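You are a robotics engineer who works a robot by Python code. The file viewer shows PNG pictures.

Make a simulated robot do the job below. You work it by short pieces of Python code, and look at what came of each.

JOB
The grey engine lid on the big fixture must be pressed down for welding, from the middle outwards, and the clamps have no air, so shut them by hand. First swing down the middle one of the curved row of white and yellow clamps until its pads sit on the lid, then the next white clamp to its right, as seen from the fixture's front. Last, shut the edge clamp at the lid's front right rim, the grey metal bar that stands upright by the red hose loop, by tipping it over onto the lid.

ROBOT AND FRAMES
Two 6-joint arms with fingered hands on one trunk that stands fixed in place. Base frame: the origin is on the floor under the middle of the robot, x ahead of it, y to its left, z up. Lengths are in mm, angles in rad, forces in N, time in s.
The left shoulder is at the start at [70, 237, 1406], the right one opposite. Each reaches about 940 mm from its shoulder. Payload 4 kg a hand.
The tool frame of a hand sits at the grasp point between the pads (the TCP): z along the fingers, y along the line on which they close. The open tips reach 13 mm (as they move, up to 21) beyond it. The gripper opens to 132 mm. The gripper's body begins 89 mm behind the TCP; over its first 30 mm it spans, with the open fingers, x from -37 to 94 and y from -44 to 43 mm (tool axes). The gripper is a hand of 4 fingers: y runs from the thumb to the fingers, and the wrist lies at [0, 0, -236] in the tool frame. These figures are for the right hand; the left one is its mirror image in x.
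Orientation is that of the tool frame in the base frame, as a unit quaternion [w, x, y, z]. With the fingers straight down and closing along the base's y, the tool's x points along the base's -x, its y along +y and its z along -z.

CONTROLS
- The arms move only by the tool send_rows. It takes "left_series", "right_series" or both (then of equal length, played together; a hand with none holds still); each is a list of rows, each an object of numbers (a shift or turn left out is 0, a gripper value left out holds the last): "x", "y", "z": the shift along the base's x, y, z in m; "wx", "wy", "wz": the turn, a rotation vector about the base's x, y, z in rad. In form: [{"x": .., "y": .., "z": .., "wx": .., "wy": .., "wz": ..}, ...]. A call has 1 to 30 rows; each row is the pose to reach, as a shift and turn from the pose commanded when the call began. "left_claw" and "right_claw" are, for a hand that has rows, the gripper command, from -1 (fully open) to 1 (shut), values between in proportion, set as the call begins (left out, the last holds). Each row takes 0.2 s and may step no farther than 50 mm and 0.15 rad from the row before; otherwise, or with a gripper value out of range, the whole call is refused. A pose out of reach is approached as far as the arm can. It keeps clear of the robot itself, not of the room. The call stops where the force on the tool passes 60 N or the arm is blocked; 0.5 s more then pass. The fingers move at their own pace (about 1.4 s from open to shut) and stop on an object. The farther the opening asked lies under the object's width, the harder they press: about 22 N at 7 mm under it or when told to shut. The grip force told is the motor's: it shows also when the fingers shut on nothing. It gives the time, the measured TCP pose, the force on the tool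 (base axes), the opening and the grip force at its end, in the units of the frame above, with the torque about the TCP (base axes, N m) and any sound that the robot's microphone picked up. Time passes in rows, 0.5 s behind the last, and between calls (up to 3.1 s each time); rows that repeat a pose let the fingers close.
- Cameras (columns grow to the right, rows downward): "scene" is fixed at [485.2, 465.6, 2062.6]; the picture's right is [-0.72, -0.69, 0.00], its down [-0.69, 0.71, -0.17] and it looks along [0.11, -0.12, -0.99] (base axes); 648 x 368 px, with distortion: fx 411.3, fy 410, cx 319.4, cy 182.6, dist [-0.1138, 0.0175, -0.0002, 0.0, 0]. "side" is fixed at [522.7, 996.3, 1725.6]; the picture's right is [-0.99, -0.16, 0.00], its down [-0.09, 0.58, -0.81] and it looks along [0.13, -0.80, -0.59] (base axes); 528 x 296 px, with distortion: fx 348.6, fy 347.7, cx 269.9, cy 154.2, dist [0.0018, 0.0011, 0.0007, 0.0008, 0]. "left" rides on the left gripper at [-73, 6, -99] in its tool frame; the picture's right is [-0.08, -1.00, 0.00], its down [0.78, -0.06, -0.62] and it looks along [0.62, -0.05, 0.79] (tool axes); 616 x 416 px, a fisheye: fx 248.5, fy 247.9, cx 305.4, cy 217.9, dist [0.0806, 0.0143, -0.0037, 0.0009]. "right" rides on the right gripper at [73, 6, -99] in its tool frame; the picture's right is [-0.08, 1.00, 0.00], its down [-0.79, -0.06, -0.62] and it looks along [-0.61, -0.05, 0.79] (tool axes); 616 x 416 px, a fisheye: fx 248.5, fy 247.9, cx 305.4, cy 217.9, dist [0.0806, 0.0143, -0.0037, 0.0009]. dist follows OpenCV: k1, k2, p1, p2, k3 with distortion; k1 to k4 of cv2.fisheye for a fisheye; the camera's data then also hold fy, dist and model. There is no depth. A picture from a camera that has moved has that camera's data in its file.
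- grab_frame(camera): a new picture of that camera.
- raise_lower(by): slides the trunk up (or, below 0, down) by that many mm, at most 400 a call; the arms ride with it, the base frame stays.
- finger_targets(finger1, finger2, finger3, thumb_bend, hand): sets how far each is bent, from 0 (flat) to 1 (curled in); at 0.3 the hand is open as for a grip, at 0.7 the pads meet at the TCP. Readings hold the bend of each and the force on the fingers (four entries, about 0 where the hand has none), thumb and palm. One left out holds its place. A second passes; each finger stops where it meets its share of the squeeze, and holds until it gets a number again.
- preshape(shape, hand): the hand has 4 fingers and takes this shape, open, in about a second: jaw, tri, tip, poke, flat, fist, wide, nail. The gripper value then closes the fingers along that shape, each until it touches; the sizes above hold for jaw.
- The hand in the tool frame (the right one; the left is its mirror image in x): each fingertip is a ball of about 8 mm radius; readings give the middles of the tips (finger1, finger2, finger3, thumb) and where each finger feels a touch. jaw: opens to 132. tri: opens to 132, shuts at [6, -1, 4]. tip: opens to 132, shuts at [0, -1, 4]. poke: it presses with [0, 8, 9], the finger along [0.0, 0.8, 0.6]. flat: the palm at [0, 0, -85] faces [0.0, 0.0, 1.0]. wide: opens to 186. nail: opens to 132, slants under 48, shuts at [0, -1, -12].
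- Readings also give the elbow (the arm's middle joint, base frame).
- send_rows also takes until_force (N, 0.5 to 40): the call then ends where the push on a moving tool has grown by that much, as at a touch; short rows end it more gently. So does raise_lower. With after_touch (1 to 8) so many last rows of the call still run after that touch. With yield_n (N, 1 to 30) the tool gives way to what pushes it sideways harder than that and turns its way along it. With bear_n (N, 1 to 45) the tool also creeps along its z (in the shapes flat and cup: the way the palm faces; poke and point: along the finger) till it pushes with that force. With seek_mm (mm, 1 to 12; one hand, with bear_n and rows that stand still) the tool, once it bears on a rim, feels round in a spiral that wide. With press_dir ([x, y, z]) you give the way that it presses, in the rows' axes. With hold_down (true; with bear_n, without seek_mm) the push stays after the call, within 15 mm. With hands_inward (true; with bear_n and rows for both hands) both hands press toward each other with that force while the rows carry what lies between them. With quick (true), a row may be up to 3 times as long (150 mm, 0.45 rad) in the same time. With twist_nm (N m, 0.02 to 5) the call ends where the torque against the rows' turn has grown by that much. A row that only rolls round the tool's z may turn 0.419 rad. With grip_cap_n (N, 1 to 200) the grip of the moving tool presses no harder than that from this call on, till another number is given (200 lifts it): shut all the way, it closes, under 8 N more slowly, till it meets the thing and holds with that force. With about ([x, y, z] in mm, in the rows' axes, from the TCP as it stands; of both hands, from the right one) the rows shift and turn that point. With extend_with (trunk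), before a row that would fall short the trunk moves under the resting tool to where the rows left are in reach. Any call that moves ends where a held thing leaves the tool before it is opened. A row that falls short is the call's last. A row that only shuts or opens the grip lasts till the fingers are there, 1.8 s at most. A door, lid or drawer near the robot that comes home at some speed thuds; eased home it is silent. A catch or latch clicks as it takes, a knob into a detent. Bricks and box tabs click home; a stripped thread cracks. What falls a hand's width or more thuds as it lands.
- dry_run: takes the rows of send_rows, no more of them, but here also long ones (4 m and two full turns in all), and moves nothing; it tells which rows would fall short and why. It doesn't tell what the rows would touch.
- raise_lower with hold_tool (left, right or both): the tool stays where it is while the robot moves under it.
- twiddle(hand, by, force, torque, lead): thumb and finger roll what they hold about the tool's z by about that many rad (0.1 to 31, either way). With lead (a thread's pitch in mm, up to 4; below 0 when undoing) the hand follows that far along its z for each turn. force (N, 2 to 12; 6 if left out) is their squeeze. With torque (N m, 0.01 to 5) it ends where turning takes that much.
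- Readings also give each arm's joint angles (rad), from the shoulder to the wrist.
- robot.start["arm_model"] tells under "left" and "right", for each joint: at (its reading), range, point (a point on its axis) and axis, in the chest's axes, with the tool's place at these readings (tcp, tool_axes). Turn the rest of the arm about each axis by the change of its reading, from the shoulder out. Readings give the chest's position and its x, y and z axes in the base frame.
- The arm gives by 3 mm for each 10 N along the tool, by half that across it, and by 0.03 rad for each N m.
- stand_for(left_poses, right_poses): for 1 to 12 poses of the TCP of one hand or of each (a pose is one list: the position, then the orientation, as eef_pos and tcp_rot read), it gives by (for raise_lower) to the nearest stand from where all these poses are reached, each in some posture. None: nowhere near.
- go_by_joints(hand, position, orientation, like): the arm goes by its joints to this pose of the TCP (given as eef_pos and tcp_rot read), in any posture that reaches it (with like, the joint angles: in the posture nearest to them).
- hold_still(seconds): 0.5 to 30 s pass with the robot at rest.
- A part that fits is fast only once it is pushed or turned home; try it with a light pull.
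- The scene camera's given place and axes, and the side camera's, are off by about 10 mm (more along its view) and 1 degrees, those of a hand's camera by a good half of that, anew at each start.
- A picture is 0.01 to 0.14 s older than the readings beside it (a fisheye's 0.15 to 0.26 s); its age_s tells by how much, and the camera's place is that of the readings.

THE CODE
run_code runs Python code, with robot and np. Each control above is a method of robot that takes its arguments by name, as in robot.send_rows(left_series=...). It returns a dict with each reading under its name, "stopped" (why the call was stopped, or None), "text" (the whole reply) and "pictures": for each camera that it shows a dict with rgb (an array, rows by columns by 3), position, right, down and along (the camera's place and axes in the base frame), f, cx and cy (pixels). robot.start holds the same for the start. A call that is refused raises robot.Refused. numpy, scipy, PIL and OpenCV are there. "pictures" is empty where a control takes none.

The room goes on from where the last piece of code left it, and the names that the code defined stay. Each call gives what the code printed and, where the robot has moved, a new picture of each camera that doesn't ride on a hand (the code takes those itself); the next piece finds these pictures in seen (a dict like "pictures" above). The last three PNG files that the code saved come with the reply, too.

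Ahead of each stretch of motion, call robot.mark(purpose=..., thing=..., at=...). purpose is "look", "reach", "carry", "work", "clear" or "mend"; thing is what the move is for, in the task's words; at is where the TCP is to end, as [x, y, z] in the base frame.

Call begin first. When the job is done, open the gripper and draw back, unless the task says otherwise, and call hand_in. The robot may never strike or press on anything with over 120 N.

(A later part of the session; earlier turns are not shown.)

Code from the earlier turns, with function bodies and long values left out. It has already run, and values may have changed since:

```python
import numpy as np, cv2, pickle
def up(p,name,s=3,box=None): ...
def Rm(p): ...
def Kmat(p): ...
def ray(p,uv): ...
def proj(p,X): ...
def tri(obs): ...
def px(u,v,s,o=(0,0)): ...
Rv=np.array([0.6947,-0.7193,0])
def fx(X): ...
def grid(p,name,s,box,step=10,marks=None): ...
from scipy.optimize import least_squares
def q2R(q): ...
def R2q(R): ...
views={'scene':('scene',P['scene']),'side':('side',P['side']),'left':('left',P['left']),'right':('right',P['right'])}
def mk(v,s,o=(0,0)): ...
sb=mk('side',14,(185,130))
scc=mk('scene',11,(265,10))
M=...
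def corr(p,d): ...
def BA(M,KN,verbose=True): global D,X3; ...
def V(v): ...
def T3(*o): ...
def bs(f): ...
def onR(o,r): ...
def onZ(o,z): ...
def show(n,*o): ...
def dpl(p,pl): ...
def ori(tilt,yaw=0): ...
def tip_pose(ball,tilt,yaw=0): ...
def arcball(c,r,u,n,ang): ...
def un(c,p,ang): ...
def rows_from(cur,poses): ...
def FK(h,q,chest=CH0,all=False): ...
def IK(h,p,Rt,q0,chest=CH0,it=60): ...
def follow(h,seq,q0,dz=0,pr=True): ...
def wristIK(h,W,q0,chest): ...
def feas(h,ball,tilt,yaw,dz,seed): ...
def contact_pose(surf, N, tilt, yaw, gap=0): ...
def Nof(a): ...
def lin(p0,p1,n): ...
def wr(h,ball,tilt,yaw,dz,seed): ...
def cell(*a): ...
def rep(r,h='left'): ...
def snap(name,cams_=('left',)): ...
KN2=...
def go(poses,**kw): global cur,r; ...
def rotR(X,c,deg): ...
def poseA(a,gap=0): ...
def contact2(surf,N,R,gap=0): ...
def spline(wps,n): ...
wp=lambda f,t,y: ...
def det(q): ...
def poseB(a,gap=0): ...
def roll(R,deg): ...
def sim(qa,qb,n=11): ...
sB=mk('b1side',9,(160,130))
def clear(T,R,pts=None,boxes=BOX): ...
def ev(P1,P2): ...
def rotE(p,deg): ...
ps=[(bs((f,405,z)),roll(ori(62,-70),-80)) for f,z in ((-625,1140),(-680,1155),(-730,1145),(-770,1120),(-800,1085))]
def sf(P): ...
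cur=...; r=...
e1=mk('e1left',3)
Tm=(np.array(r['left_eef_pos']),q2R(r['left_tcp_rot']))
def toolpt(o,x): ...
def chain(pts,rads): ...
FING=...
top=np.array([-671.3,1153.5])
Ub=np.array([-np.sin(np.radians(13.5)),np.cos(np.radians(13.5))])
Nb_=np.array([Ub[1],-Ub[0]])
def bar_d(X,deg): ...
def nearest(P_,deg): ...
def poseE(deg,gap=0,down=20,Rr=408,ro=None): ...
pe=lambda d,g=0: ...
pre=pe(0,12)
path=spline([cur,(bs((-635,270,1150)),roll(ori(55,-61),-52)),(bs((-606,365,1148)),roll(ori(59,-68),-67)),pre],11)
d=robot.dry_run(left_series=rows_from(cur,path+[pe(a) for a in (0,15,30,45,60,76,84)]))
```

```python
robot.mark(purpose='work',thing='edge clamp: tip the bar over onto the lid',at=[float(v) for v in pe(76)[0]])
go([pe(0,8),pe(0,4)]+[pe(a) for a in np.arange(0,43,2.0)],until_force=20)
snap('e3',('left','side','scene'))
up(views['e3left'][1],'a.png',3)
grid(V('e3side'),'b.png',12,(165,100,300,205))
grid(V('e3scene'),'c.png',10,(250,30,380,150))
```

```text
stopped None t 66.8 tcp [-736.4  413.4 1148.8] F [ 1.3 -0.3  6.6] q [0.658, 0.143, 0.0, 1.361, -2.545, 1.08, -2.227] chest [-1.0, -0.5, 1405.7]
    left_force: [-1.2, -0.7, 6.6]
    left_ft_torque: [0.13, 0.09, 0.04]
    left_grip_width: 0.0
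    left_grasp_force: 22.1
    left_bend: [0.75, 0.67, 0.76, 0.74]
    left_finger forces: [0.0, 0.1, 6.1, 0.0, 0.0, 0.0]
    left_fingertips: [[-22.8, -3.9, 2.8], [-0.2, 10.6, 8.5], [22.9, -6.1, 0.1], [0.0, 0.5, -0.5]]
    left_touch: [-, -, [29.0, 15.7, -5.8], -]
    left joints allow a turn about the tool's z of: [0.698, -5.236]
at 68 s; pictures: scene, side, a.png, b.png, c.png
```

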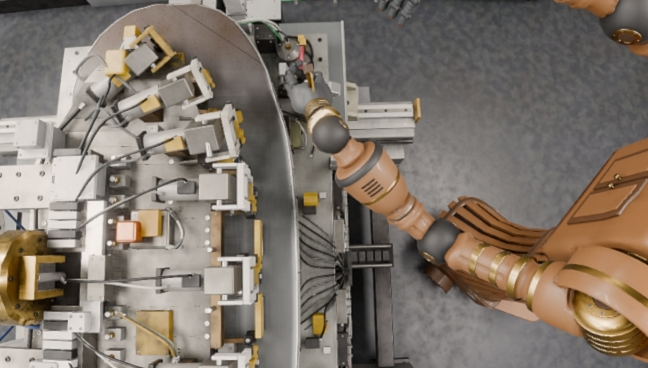

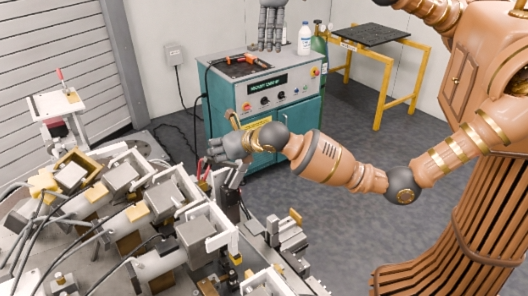

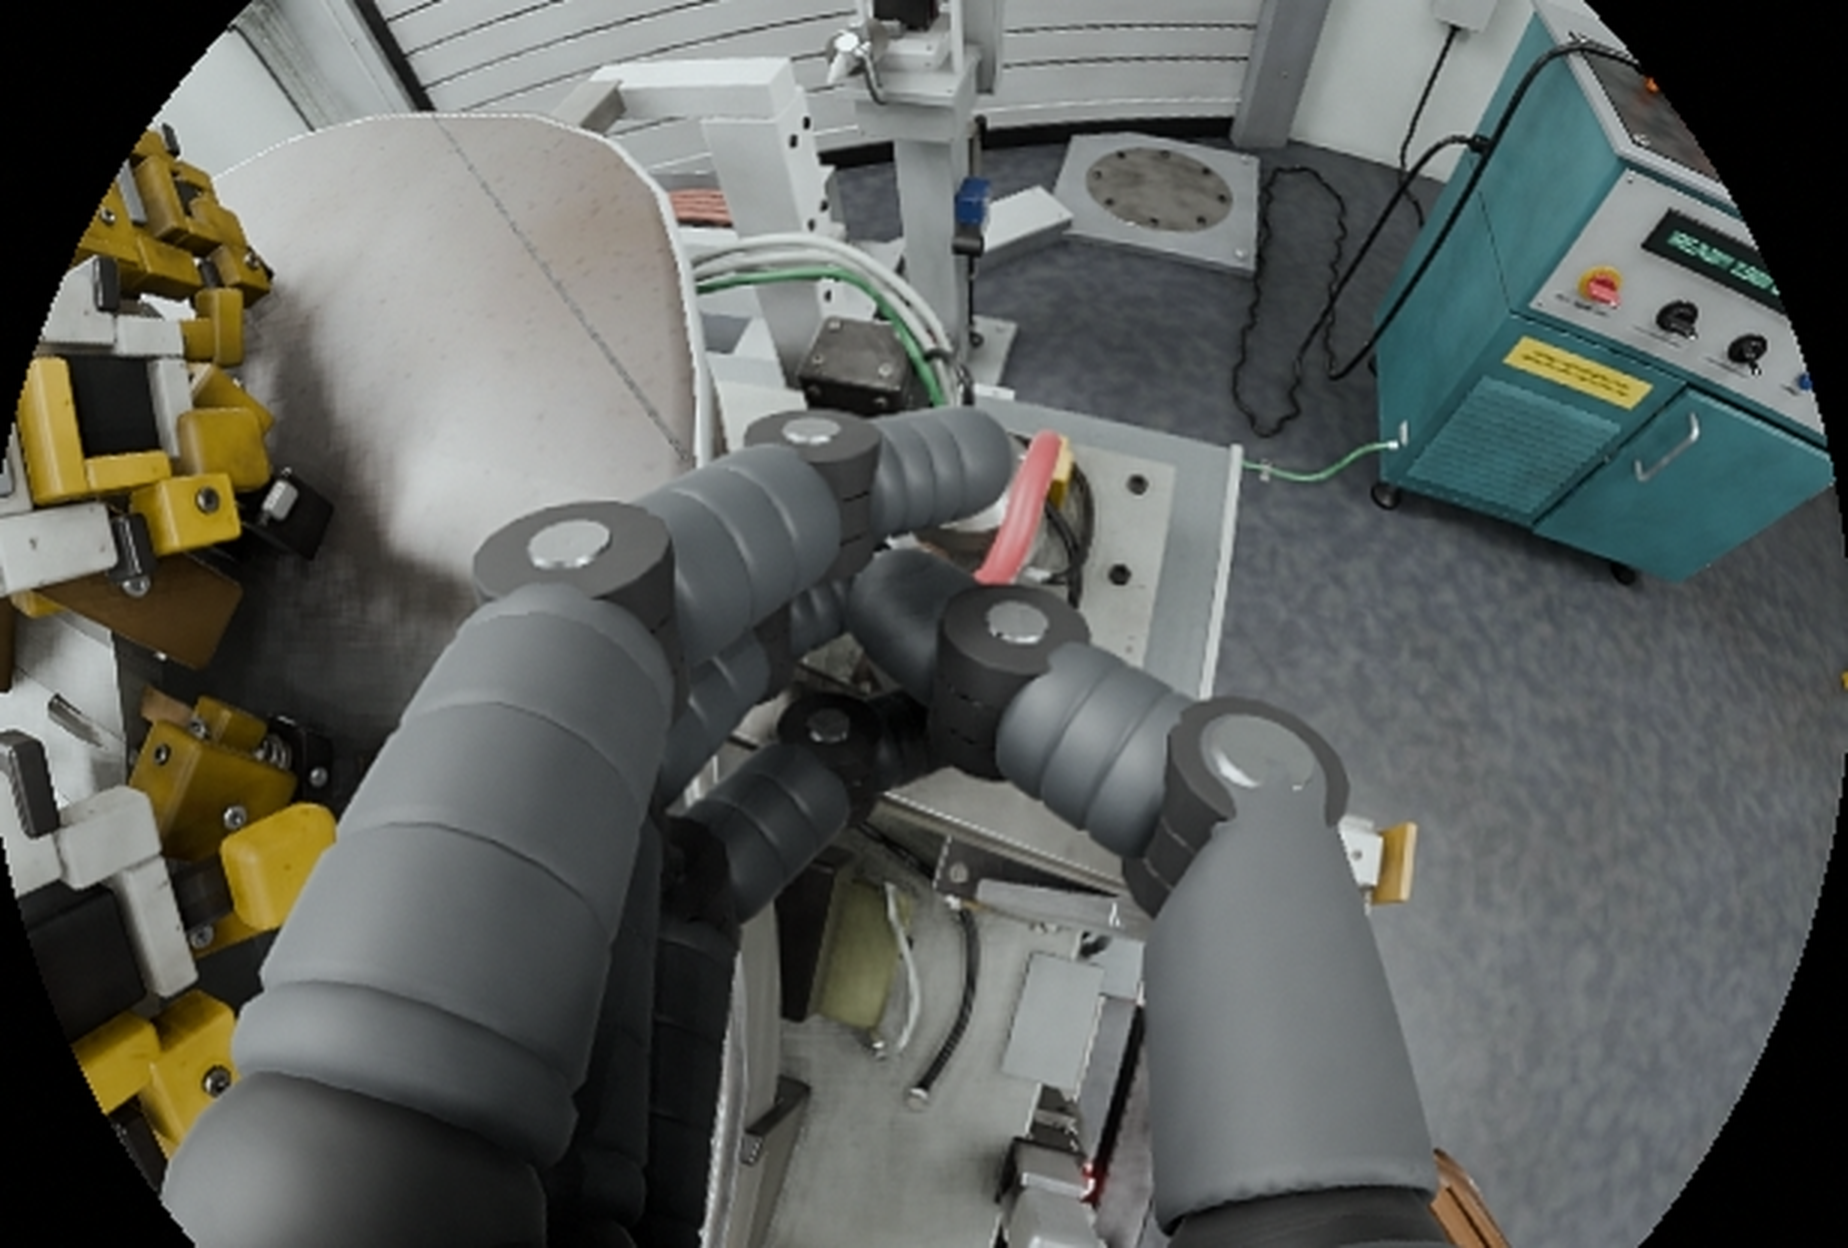

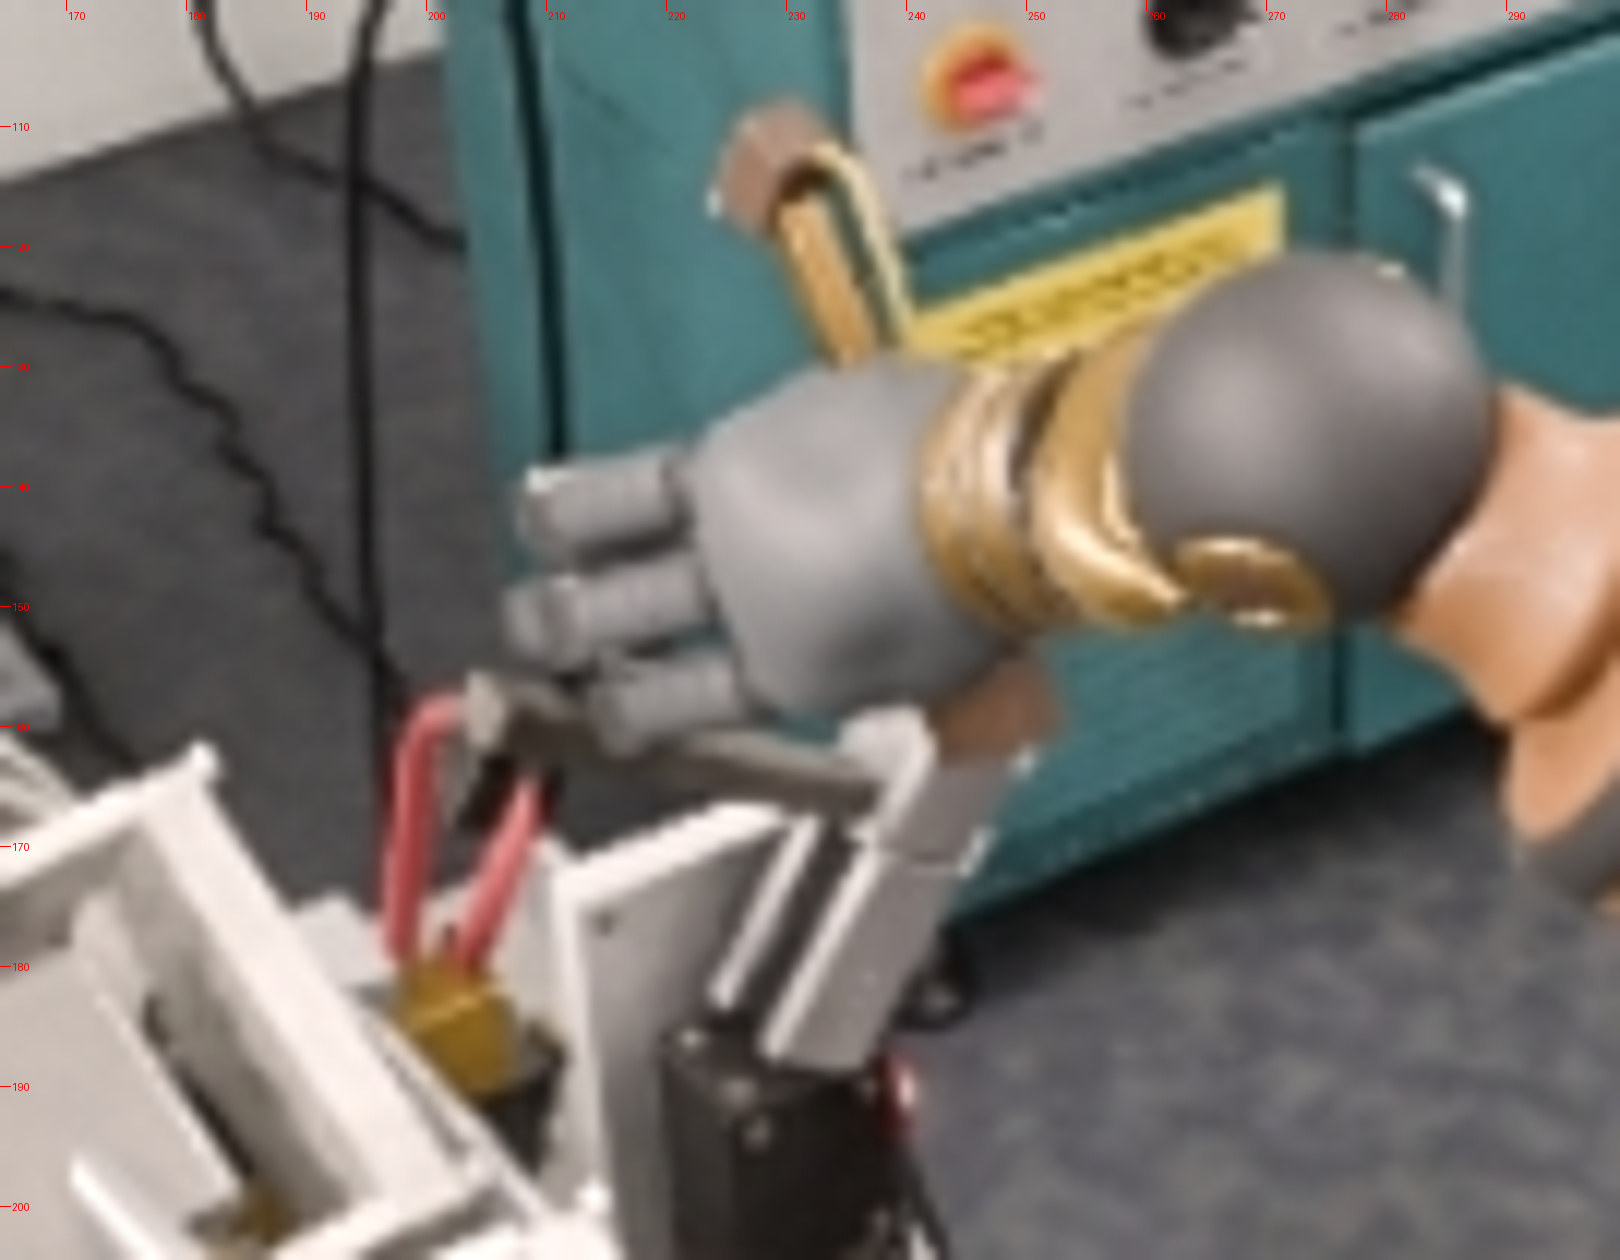

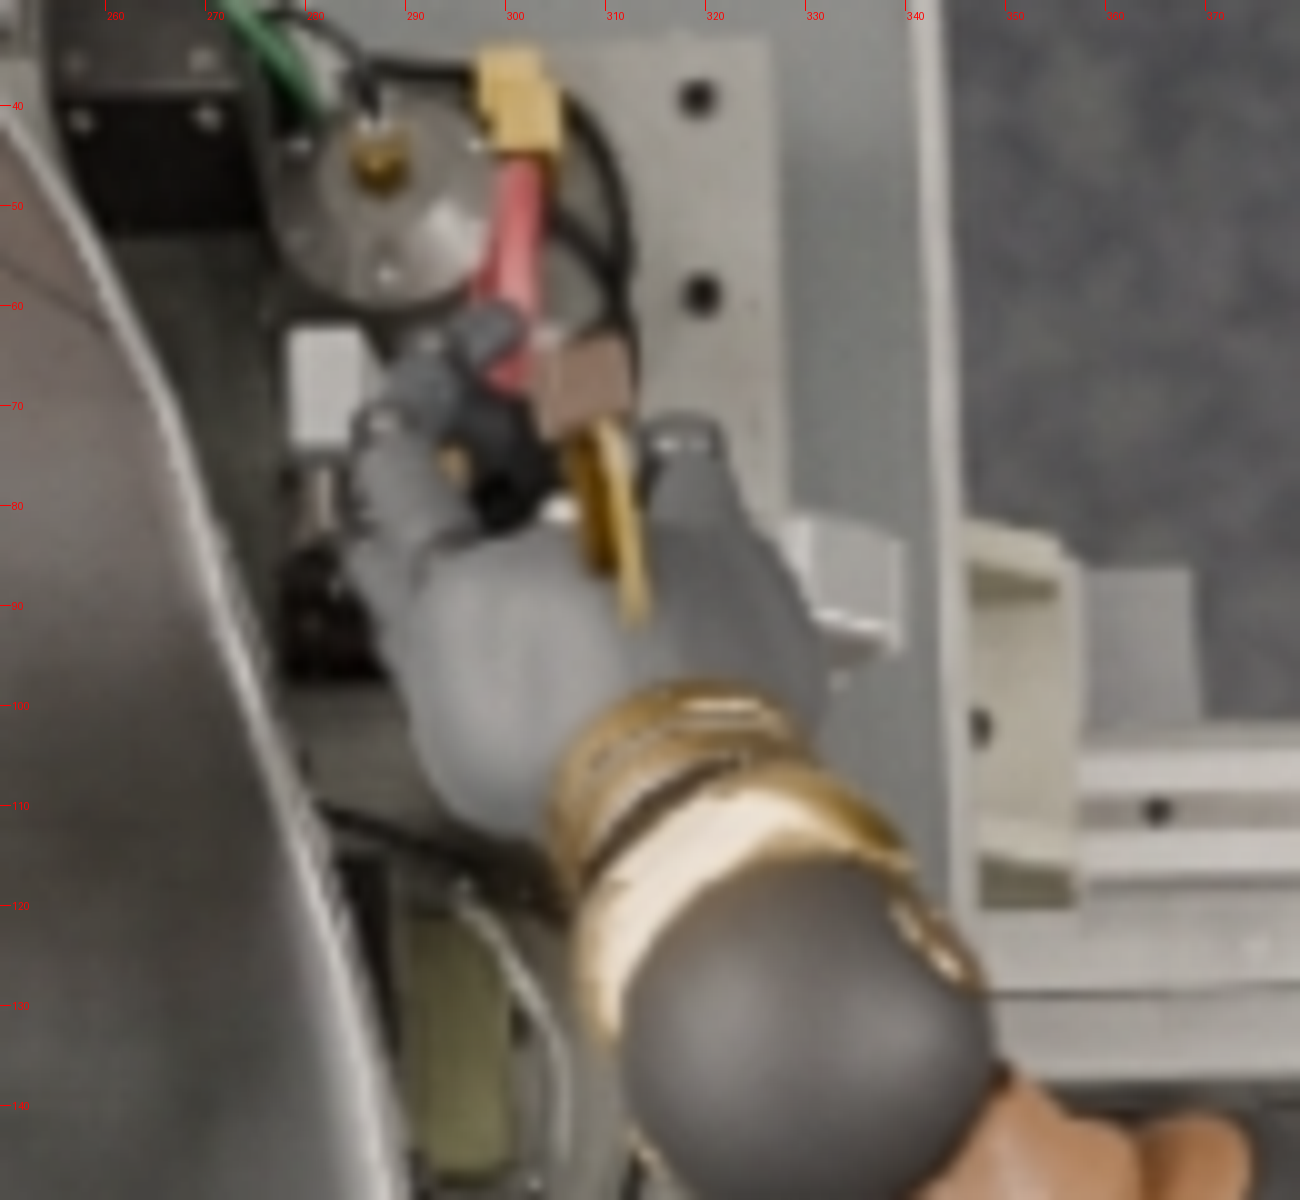

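```python
d3_=mk('e3side',12,(165,100))
pairs=[(sb(718,177),d3_(485,710),397),(sb(638,768),d3_(772,1045),384),(sb(1003,522),d3_(925,730),384),(sb(580,700),d3_(720,995),411),(sb(868,603),d3_(865,850),384)]
def onRf(o,r_):
    p=V(o[0]);d=ray(p,o[1]);t=(r_-p['position']@Rv)/(d@Rv);return fx(p['position']+t*d)[[0,2]]
A_=np.array([onRf(a,r_) for a,b,r_ in pairs]);B_=np.array([onRf(b,r_) for a,b,r_ in pairs]);print(np.round(A_),np.round(B_))
def rot2(p,c,deg):
    a=np.radians(deg);return c+(p-c)@np.array([[np.cos(a),np.sin(a)],[-np.sin(a),np.cos(a)]])
s=least_squares(lambda x:(rot2(A_,x[:2],x[2])-B_).ravel(),[-687,1008,40]);print(s.x,np.round(s.fun,1))
for dg in (65,70,76,82): print(dg,np.round(rot2(np.array([[-671.3,1153.5],[-692,1131.]]),s.x[:2],dg)).tolist())
```

```text
[[-671. 1152.]
 [-707. 1016.]
 [-611. 1042.]
 [-707. 1017.]
 [-647. 1035.]] [[-772. 1136.]
 [-712. 1010.]
 [-662. 1090.]
 [-713. 1007.]
 [-682. 1060.]]
[-699.43209117 1003.27301102   40.61445038] [-2.8 -0.7 -1.8 -1.7  4.7 -0.  -1.1  1.1  1.   1.3]
65 [[-824.0, 1092.0], [-812.0, 1064.0]]
70 [[-831.0, 1081.0], [-817.0, 1054.0]]
76 [[-838.0, 1067.0], [-822.0, 1041.0]]
82 [[-844.0, 1052.0], [-825.0, 1028.0]]
at 68 s; pictures: none, as the robot has not moved
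```

```python
cE=np.array([-698,1004.])
print(np.round(fx(cur[0]),1),[np.round(fx(pe(a)[0]),1) for a in (40,42,44)])
angs=np.arange(43,85,1.8);off=cur[0]-pe(41)[0]
ps=[(pe(a)[0]+off*max(0,1-(a-41)/20),pe(a)[1]) for a in angs]
print([np.round(fx(p)).tolist() for p,_ in ps[::4]],np.round(fx(ps[-1][0])))
d=robot.dry_run(left_series=rows_from(cur,ps));print(d['text'])
if 'every row is in reach' in d['text']:
    robot.mark(purpose='work',thing='edge clamp: tip the bar over onto the lid',at=[float(v) for v in pe(76)[0]])
    go(ps,until_force=14)
    snap('e4',('left','side','scene'))
    up(views['e4left'][1],'a.png',3)
    grid(V('e4side'),'b.png',12,(165,120,300,225))
    grid(V('e4scene'),'c.png',10,(230,30,360,150))
```

```text
[-736.  414. 1143.] [array([-736.7,  414. , 1151.1]), array([-741.5,  414. , 1149.4]), array([-746.2,  414. , 1147.5])]
[[-741.0, 414.0, 1142.0], [-759.0, 414.0, 1137.0], [-775.0, 414.0, 1130.0], [-789.0, 414.0, 1120.0], [-801.0, 414.0, 1109.0], [-812.0, 414.0, 1096.0]] [-818.  414. 1086.]
every row is in reach
left fingertips at the last pose, as now bent (base frame): [[886.0, 261.0, 1104.0], [887.0, 277.0, 1082.0], [864.0, 271.0, 1066.0], [876.0, 272.0, 1086.0]]
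stopped stopped in row 23 (left hand): the force on the tool changed by as much as was asked; the commanded pose now lies on the row's line, as far along as the tool got t 74.9 tcp [-813.3  415.6 1106.5] F [0.8 0.4 3.7] q [0.833, 0.202, 0.0, 0.908, -2.344, 0.892, -2.368] chest [-0.4, 0.0, 1404.5]
    left_force: [-0.3, -0.8, 3.7]
    left_ft_torque: [-0.03, 0.07, 0.01]
    left_grip_width: 0.0
    left_grasp_force: 22.6
    left_bend: [0.75, 0.67, 0.77, 0.74]
    left_finger forces: [0.1, 0.0, 3.9, 0.0, 0.1, 0.0]
    left_fingertips: [[-22.8, -3.9, 2.8], [-0.2, 10.6, 8.5], [22.9, -7.8, -1.0], [0.1, 1.9, -1.3]]
    left_touch: [-, -, [28.6, -6.5, 0.3], -]
    left joints allow a turn about the tool's z of: [0.524, -5.236]
    heard: click
    stopped in row 23 (left hand): the force on the tool changed by as much as was asked; the commanded pose now lies on the row's line, as far along as the tool got
at 76 s; pictures: scene, side, a.png, b.png, c.png
```

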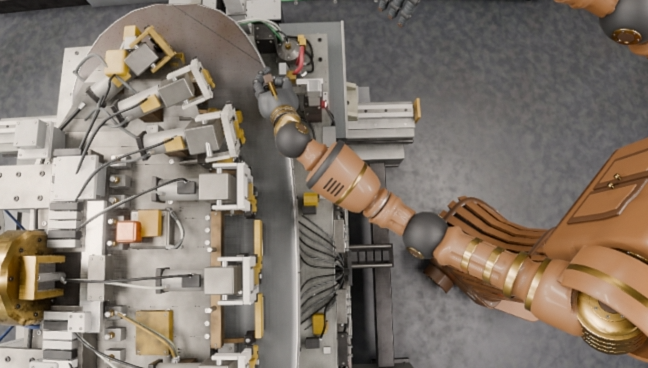

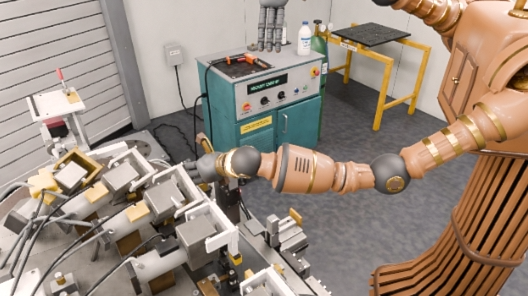

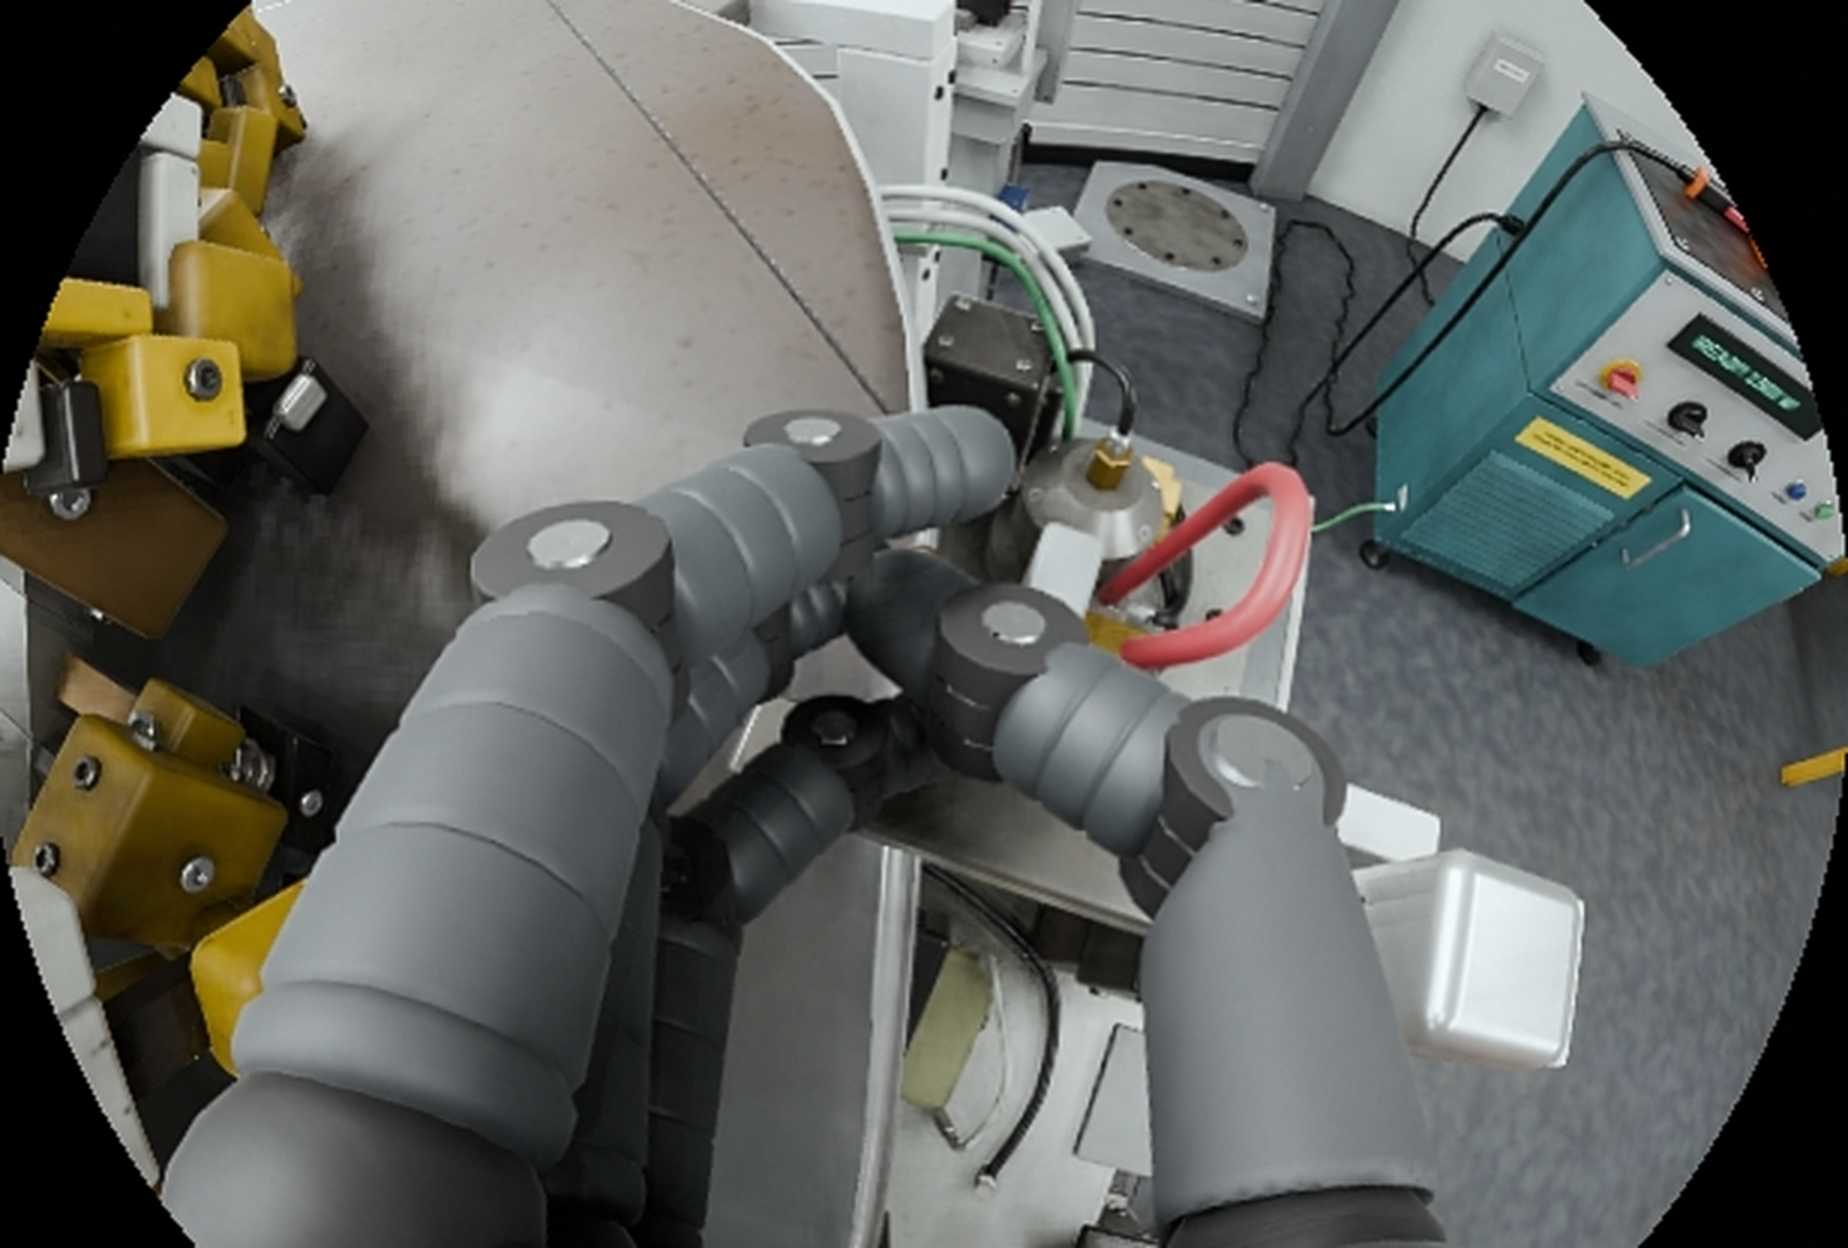

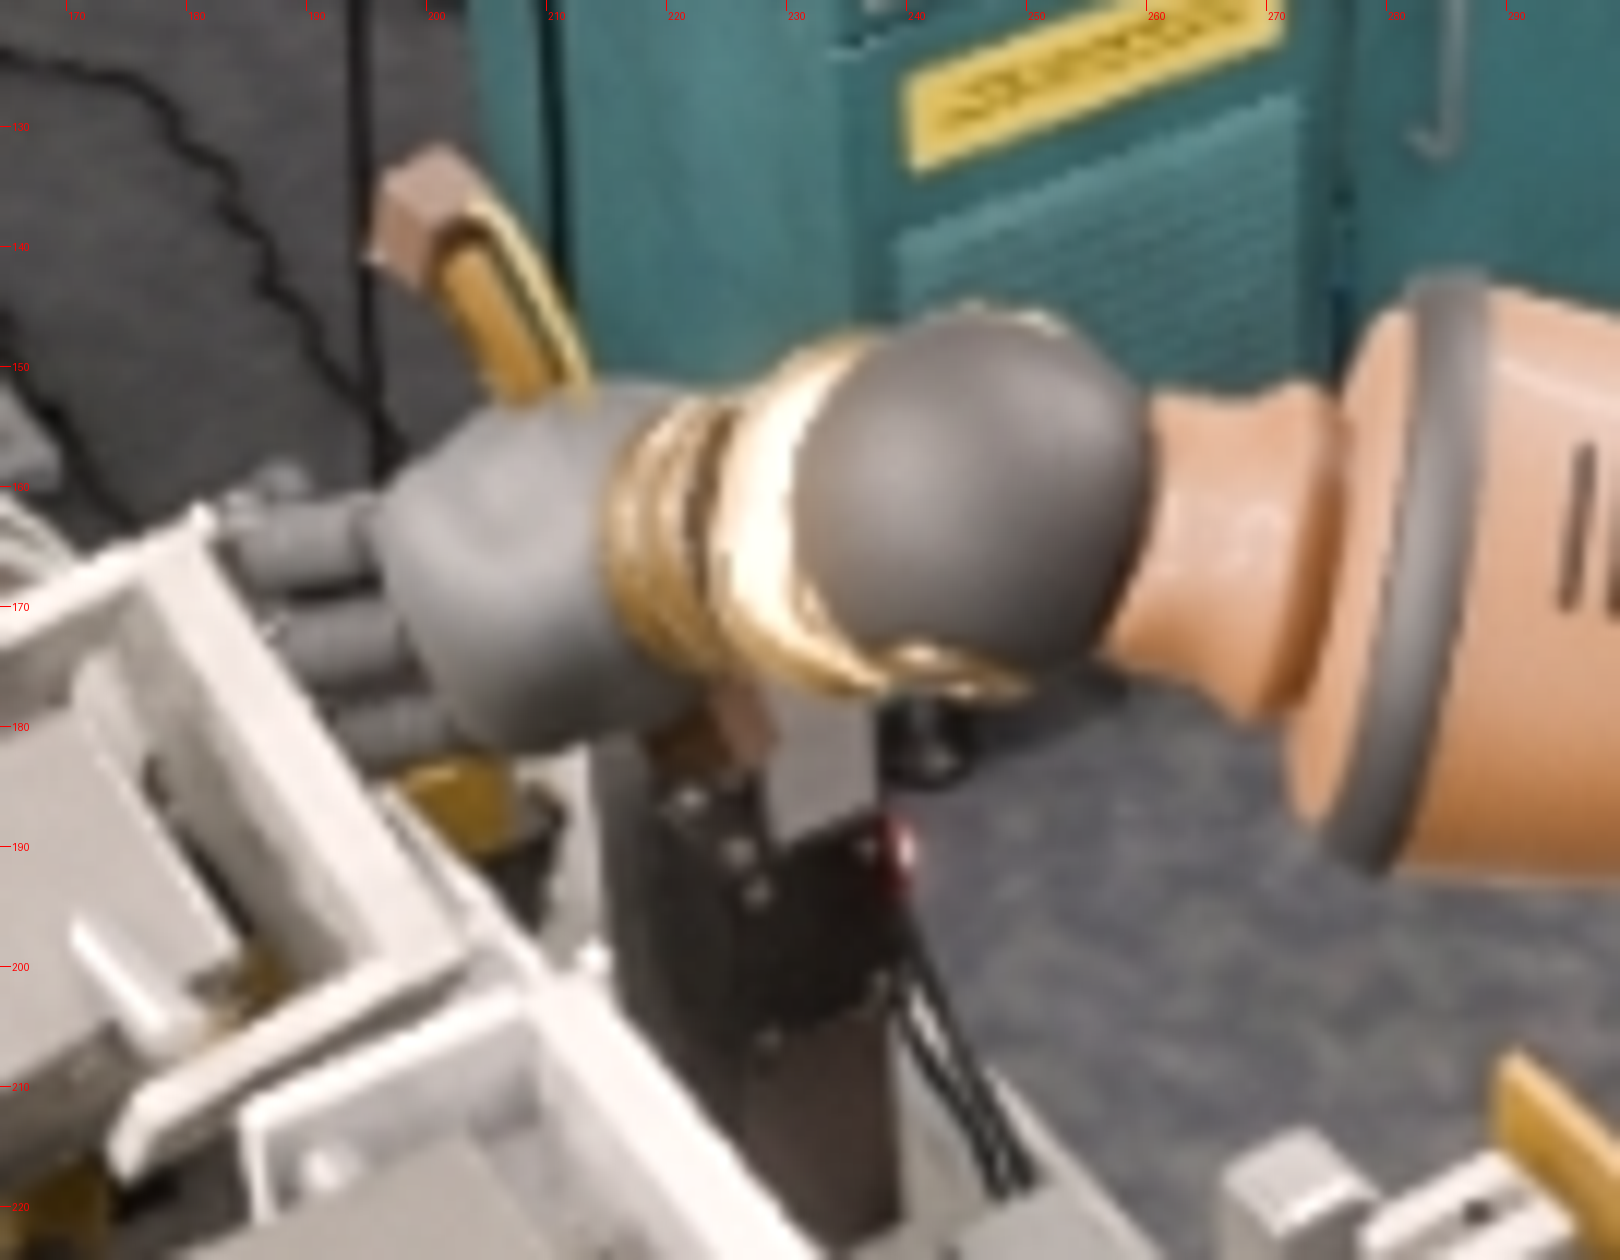

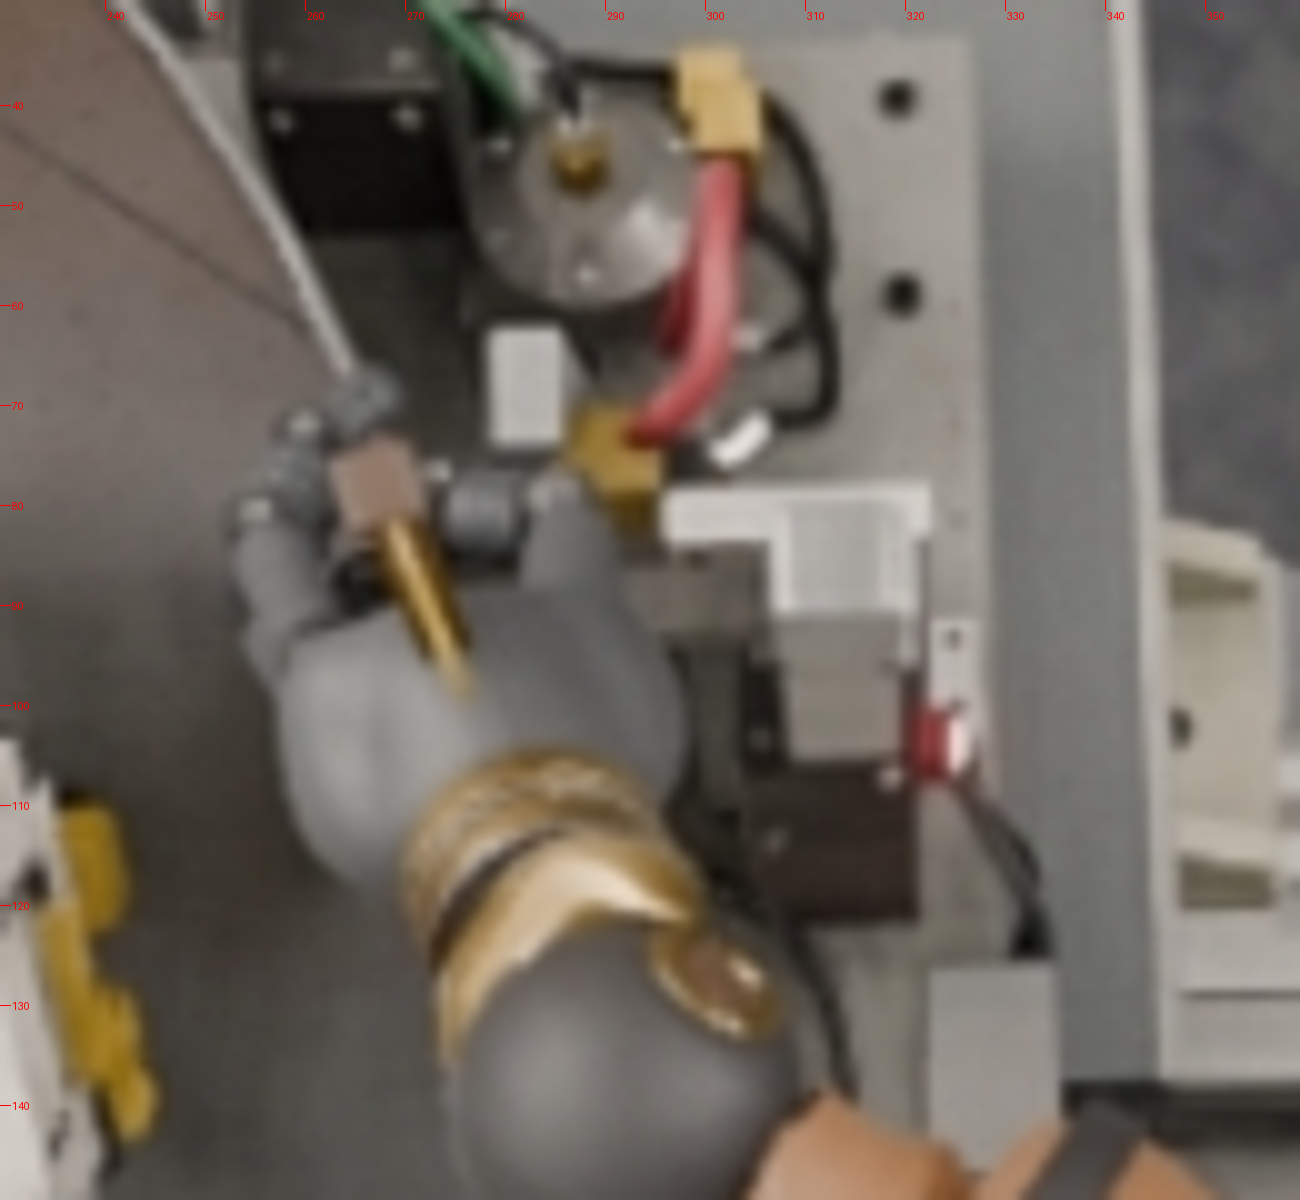

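```python
endp=(bs((-615,300,1225)),roll(ori(62,-66),-70))
path=spline([cur,(bs((-798,408,1150)),roll(ori(61,-70),-86)),(bs((-725,365,1203)),roll(ori(62,-69),-80)),endp],13)
o=follow('left',path[::3],r['left_joint angles'])
d=robot.dry_run(left_series=rows_from(cur,path));print(d['text'])
if 'every row is in reach' in d['text']:
    robot.mark(purpose='clear',thing='edge clamp',at=[float(v) for v in endp[0]])
    go(path,left_claw=-1.0)
    snap('f',('left','side','scene','right'))
    grid(V('fright'),'a.png',7,(300,60,560,260))
    grid(V('fside'),'b.png',9,(140,120,340,296))
    grid(V('fscene'),'c.png',5,(170,20,400,368))
```

```text
[-811.  414. 1117.] [ 0.82  0.21  0.96 -2.36  0.92 -2.34] 0.0 elbow [-466.   19. 1190.]
[-785.  401. 1167.] [ 0.75  0.22  1.22 -2.43  1.05 -2.23] 0.2 elbow [-458.    4. 1172.]
[-720.  362. 1205.] [ 0.59  0.25  1.63 -2.49  1.2  -2.11] 0.0 elbow [-434.  -33. 1134.]
[-654.  323. 1220.] [ 0.44  0.26  1.95 -2.56  1.32 -2.05] 0.1 elbow [-406.  -66. 1106.]
[-615.  300. 1225.] [ 0.35  0.26  2.12 -2.6   1.38 -2.03] 0.0 elbow [-386.  -84. 1092.]
every row is in reach
left fingertips at the last pose, as now bent (base frame): [[656.0, 195.0, 1239.0], [663.0, 216.0, 1222.0], [641.0, 216.0, 1201.0], [651.0, 213.0, 1223.0]]
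stopped None t 80.9 tcp [-616.7  300.  1222.1] F [ 0.6  0.2 -0.6] q [0.347, 0.26, 0.0, 2.119, -2.597, 1.368, -2.033] chest [-0.5, -0.1, 1404.6]
    left_force: [-0.3, -0.6, -0.6]
    left_ft_torque: [0.0, 0.0, 0.04]
    left_grip_width: 131.6
    left_grasp_force: 0.2
    left_bend: [0.3, 0.3, 0.3, 0.29]
    left_finger forces: [0.1, 0.0, 0.1, 0.1, 0.0, 0.1]
    left_fingertips: [[-22.6, 73.9, 4.6], [-0.5, 73.9, 5.6], [23.1, 74.4, 5.2], [-0.2, -75.5, 3.9]]
    left joints allow a turn about the tool's z of: [0.873, -4.887]
at 81 s; pictures: scene, side, a.png, b.png, c.png
```

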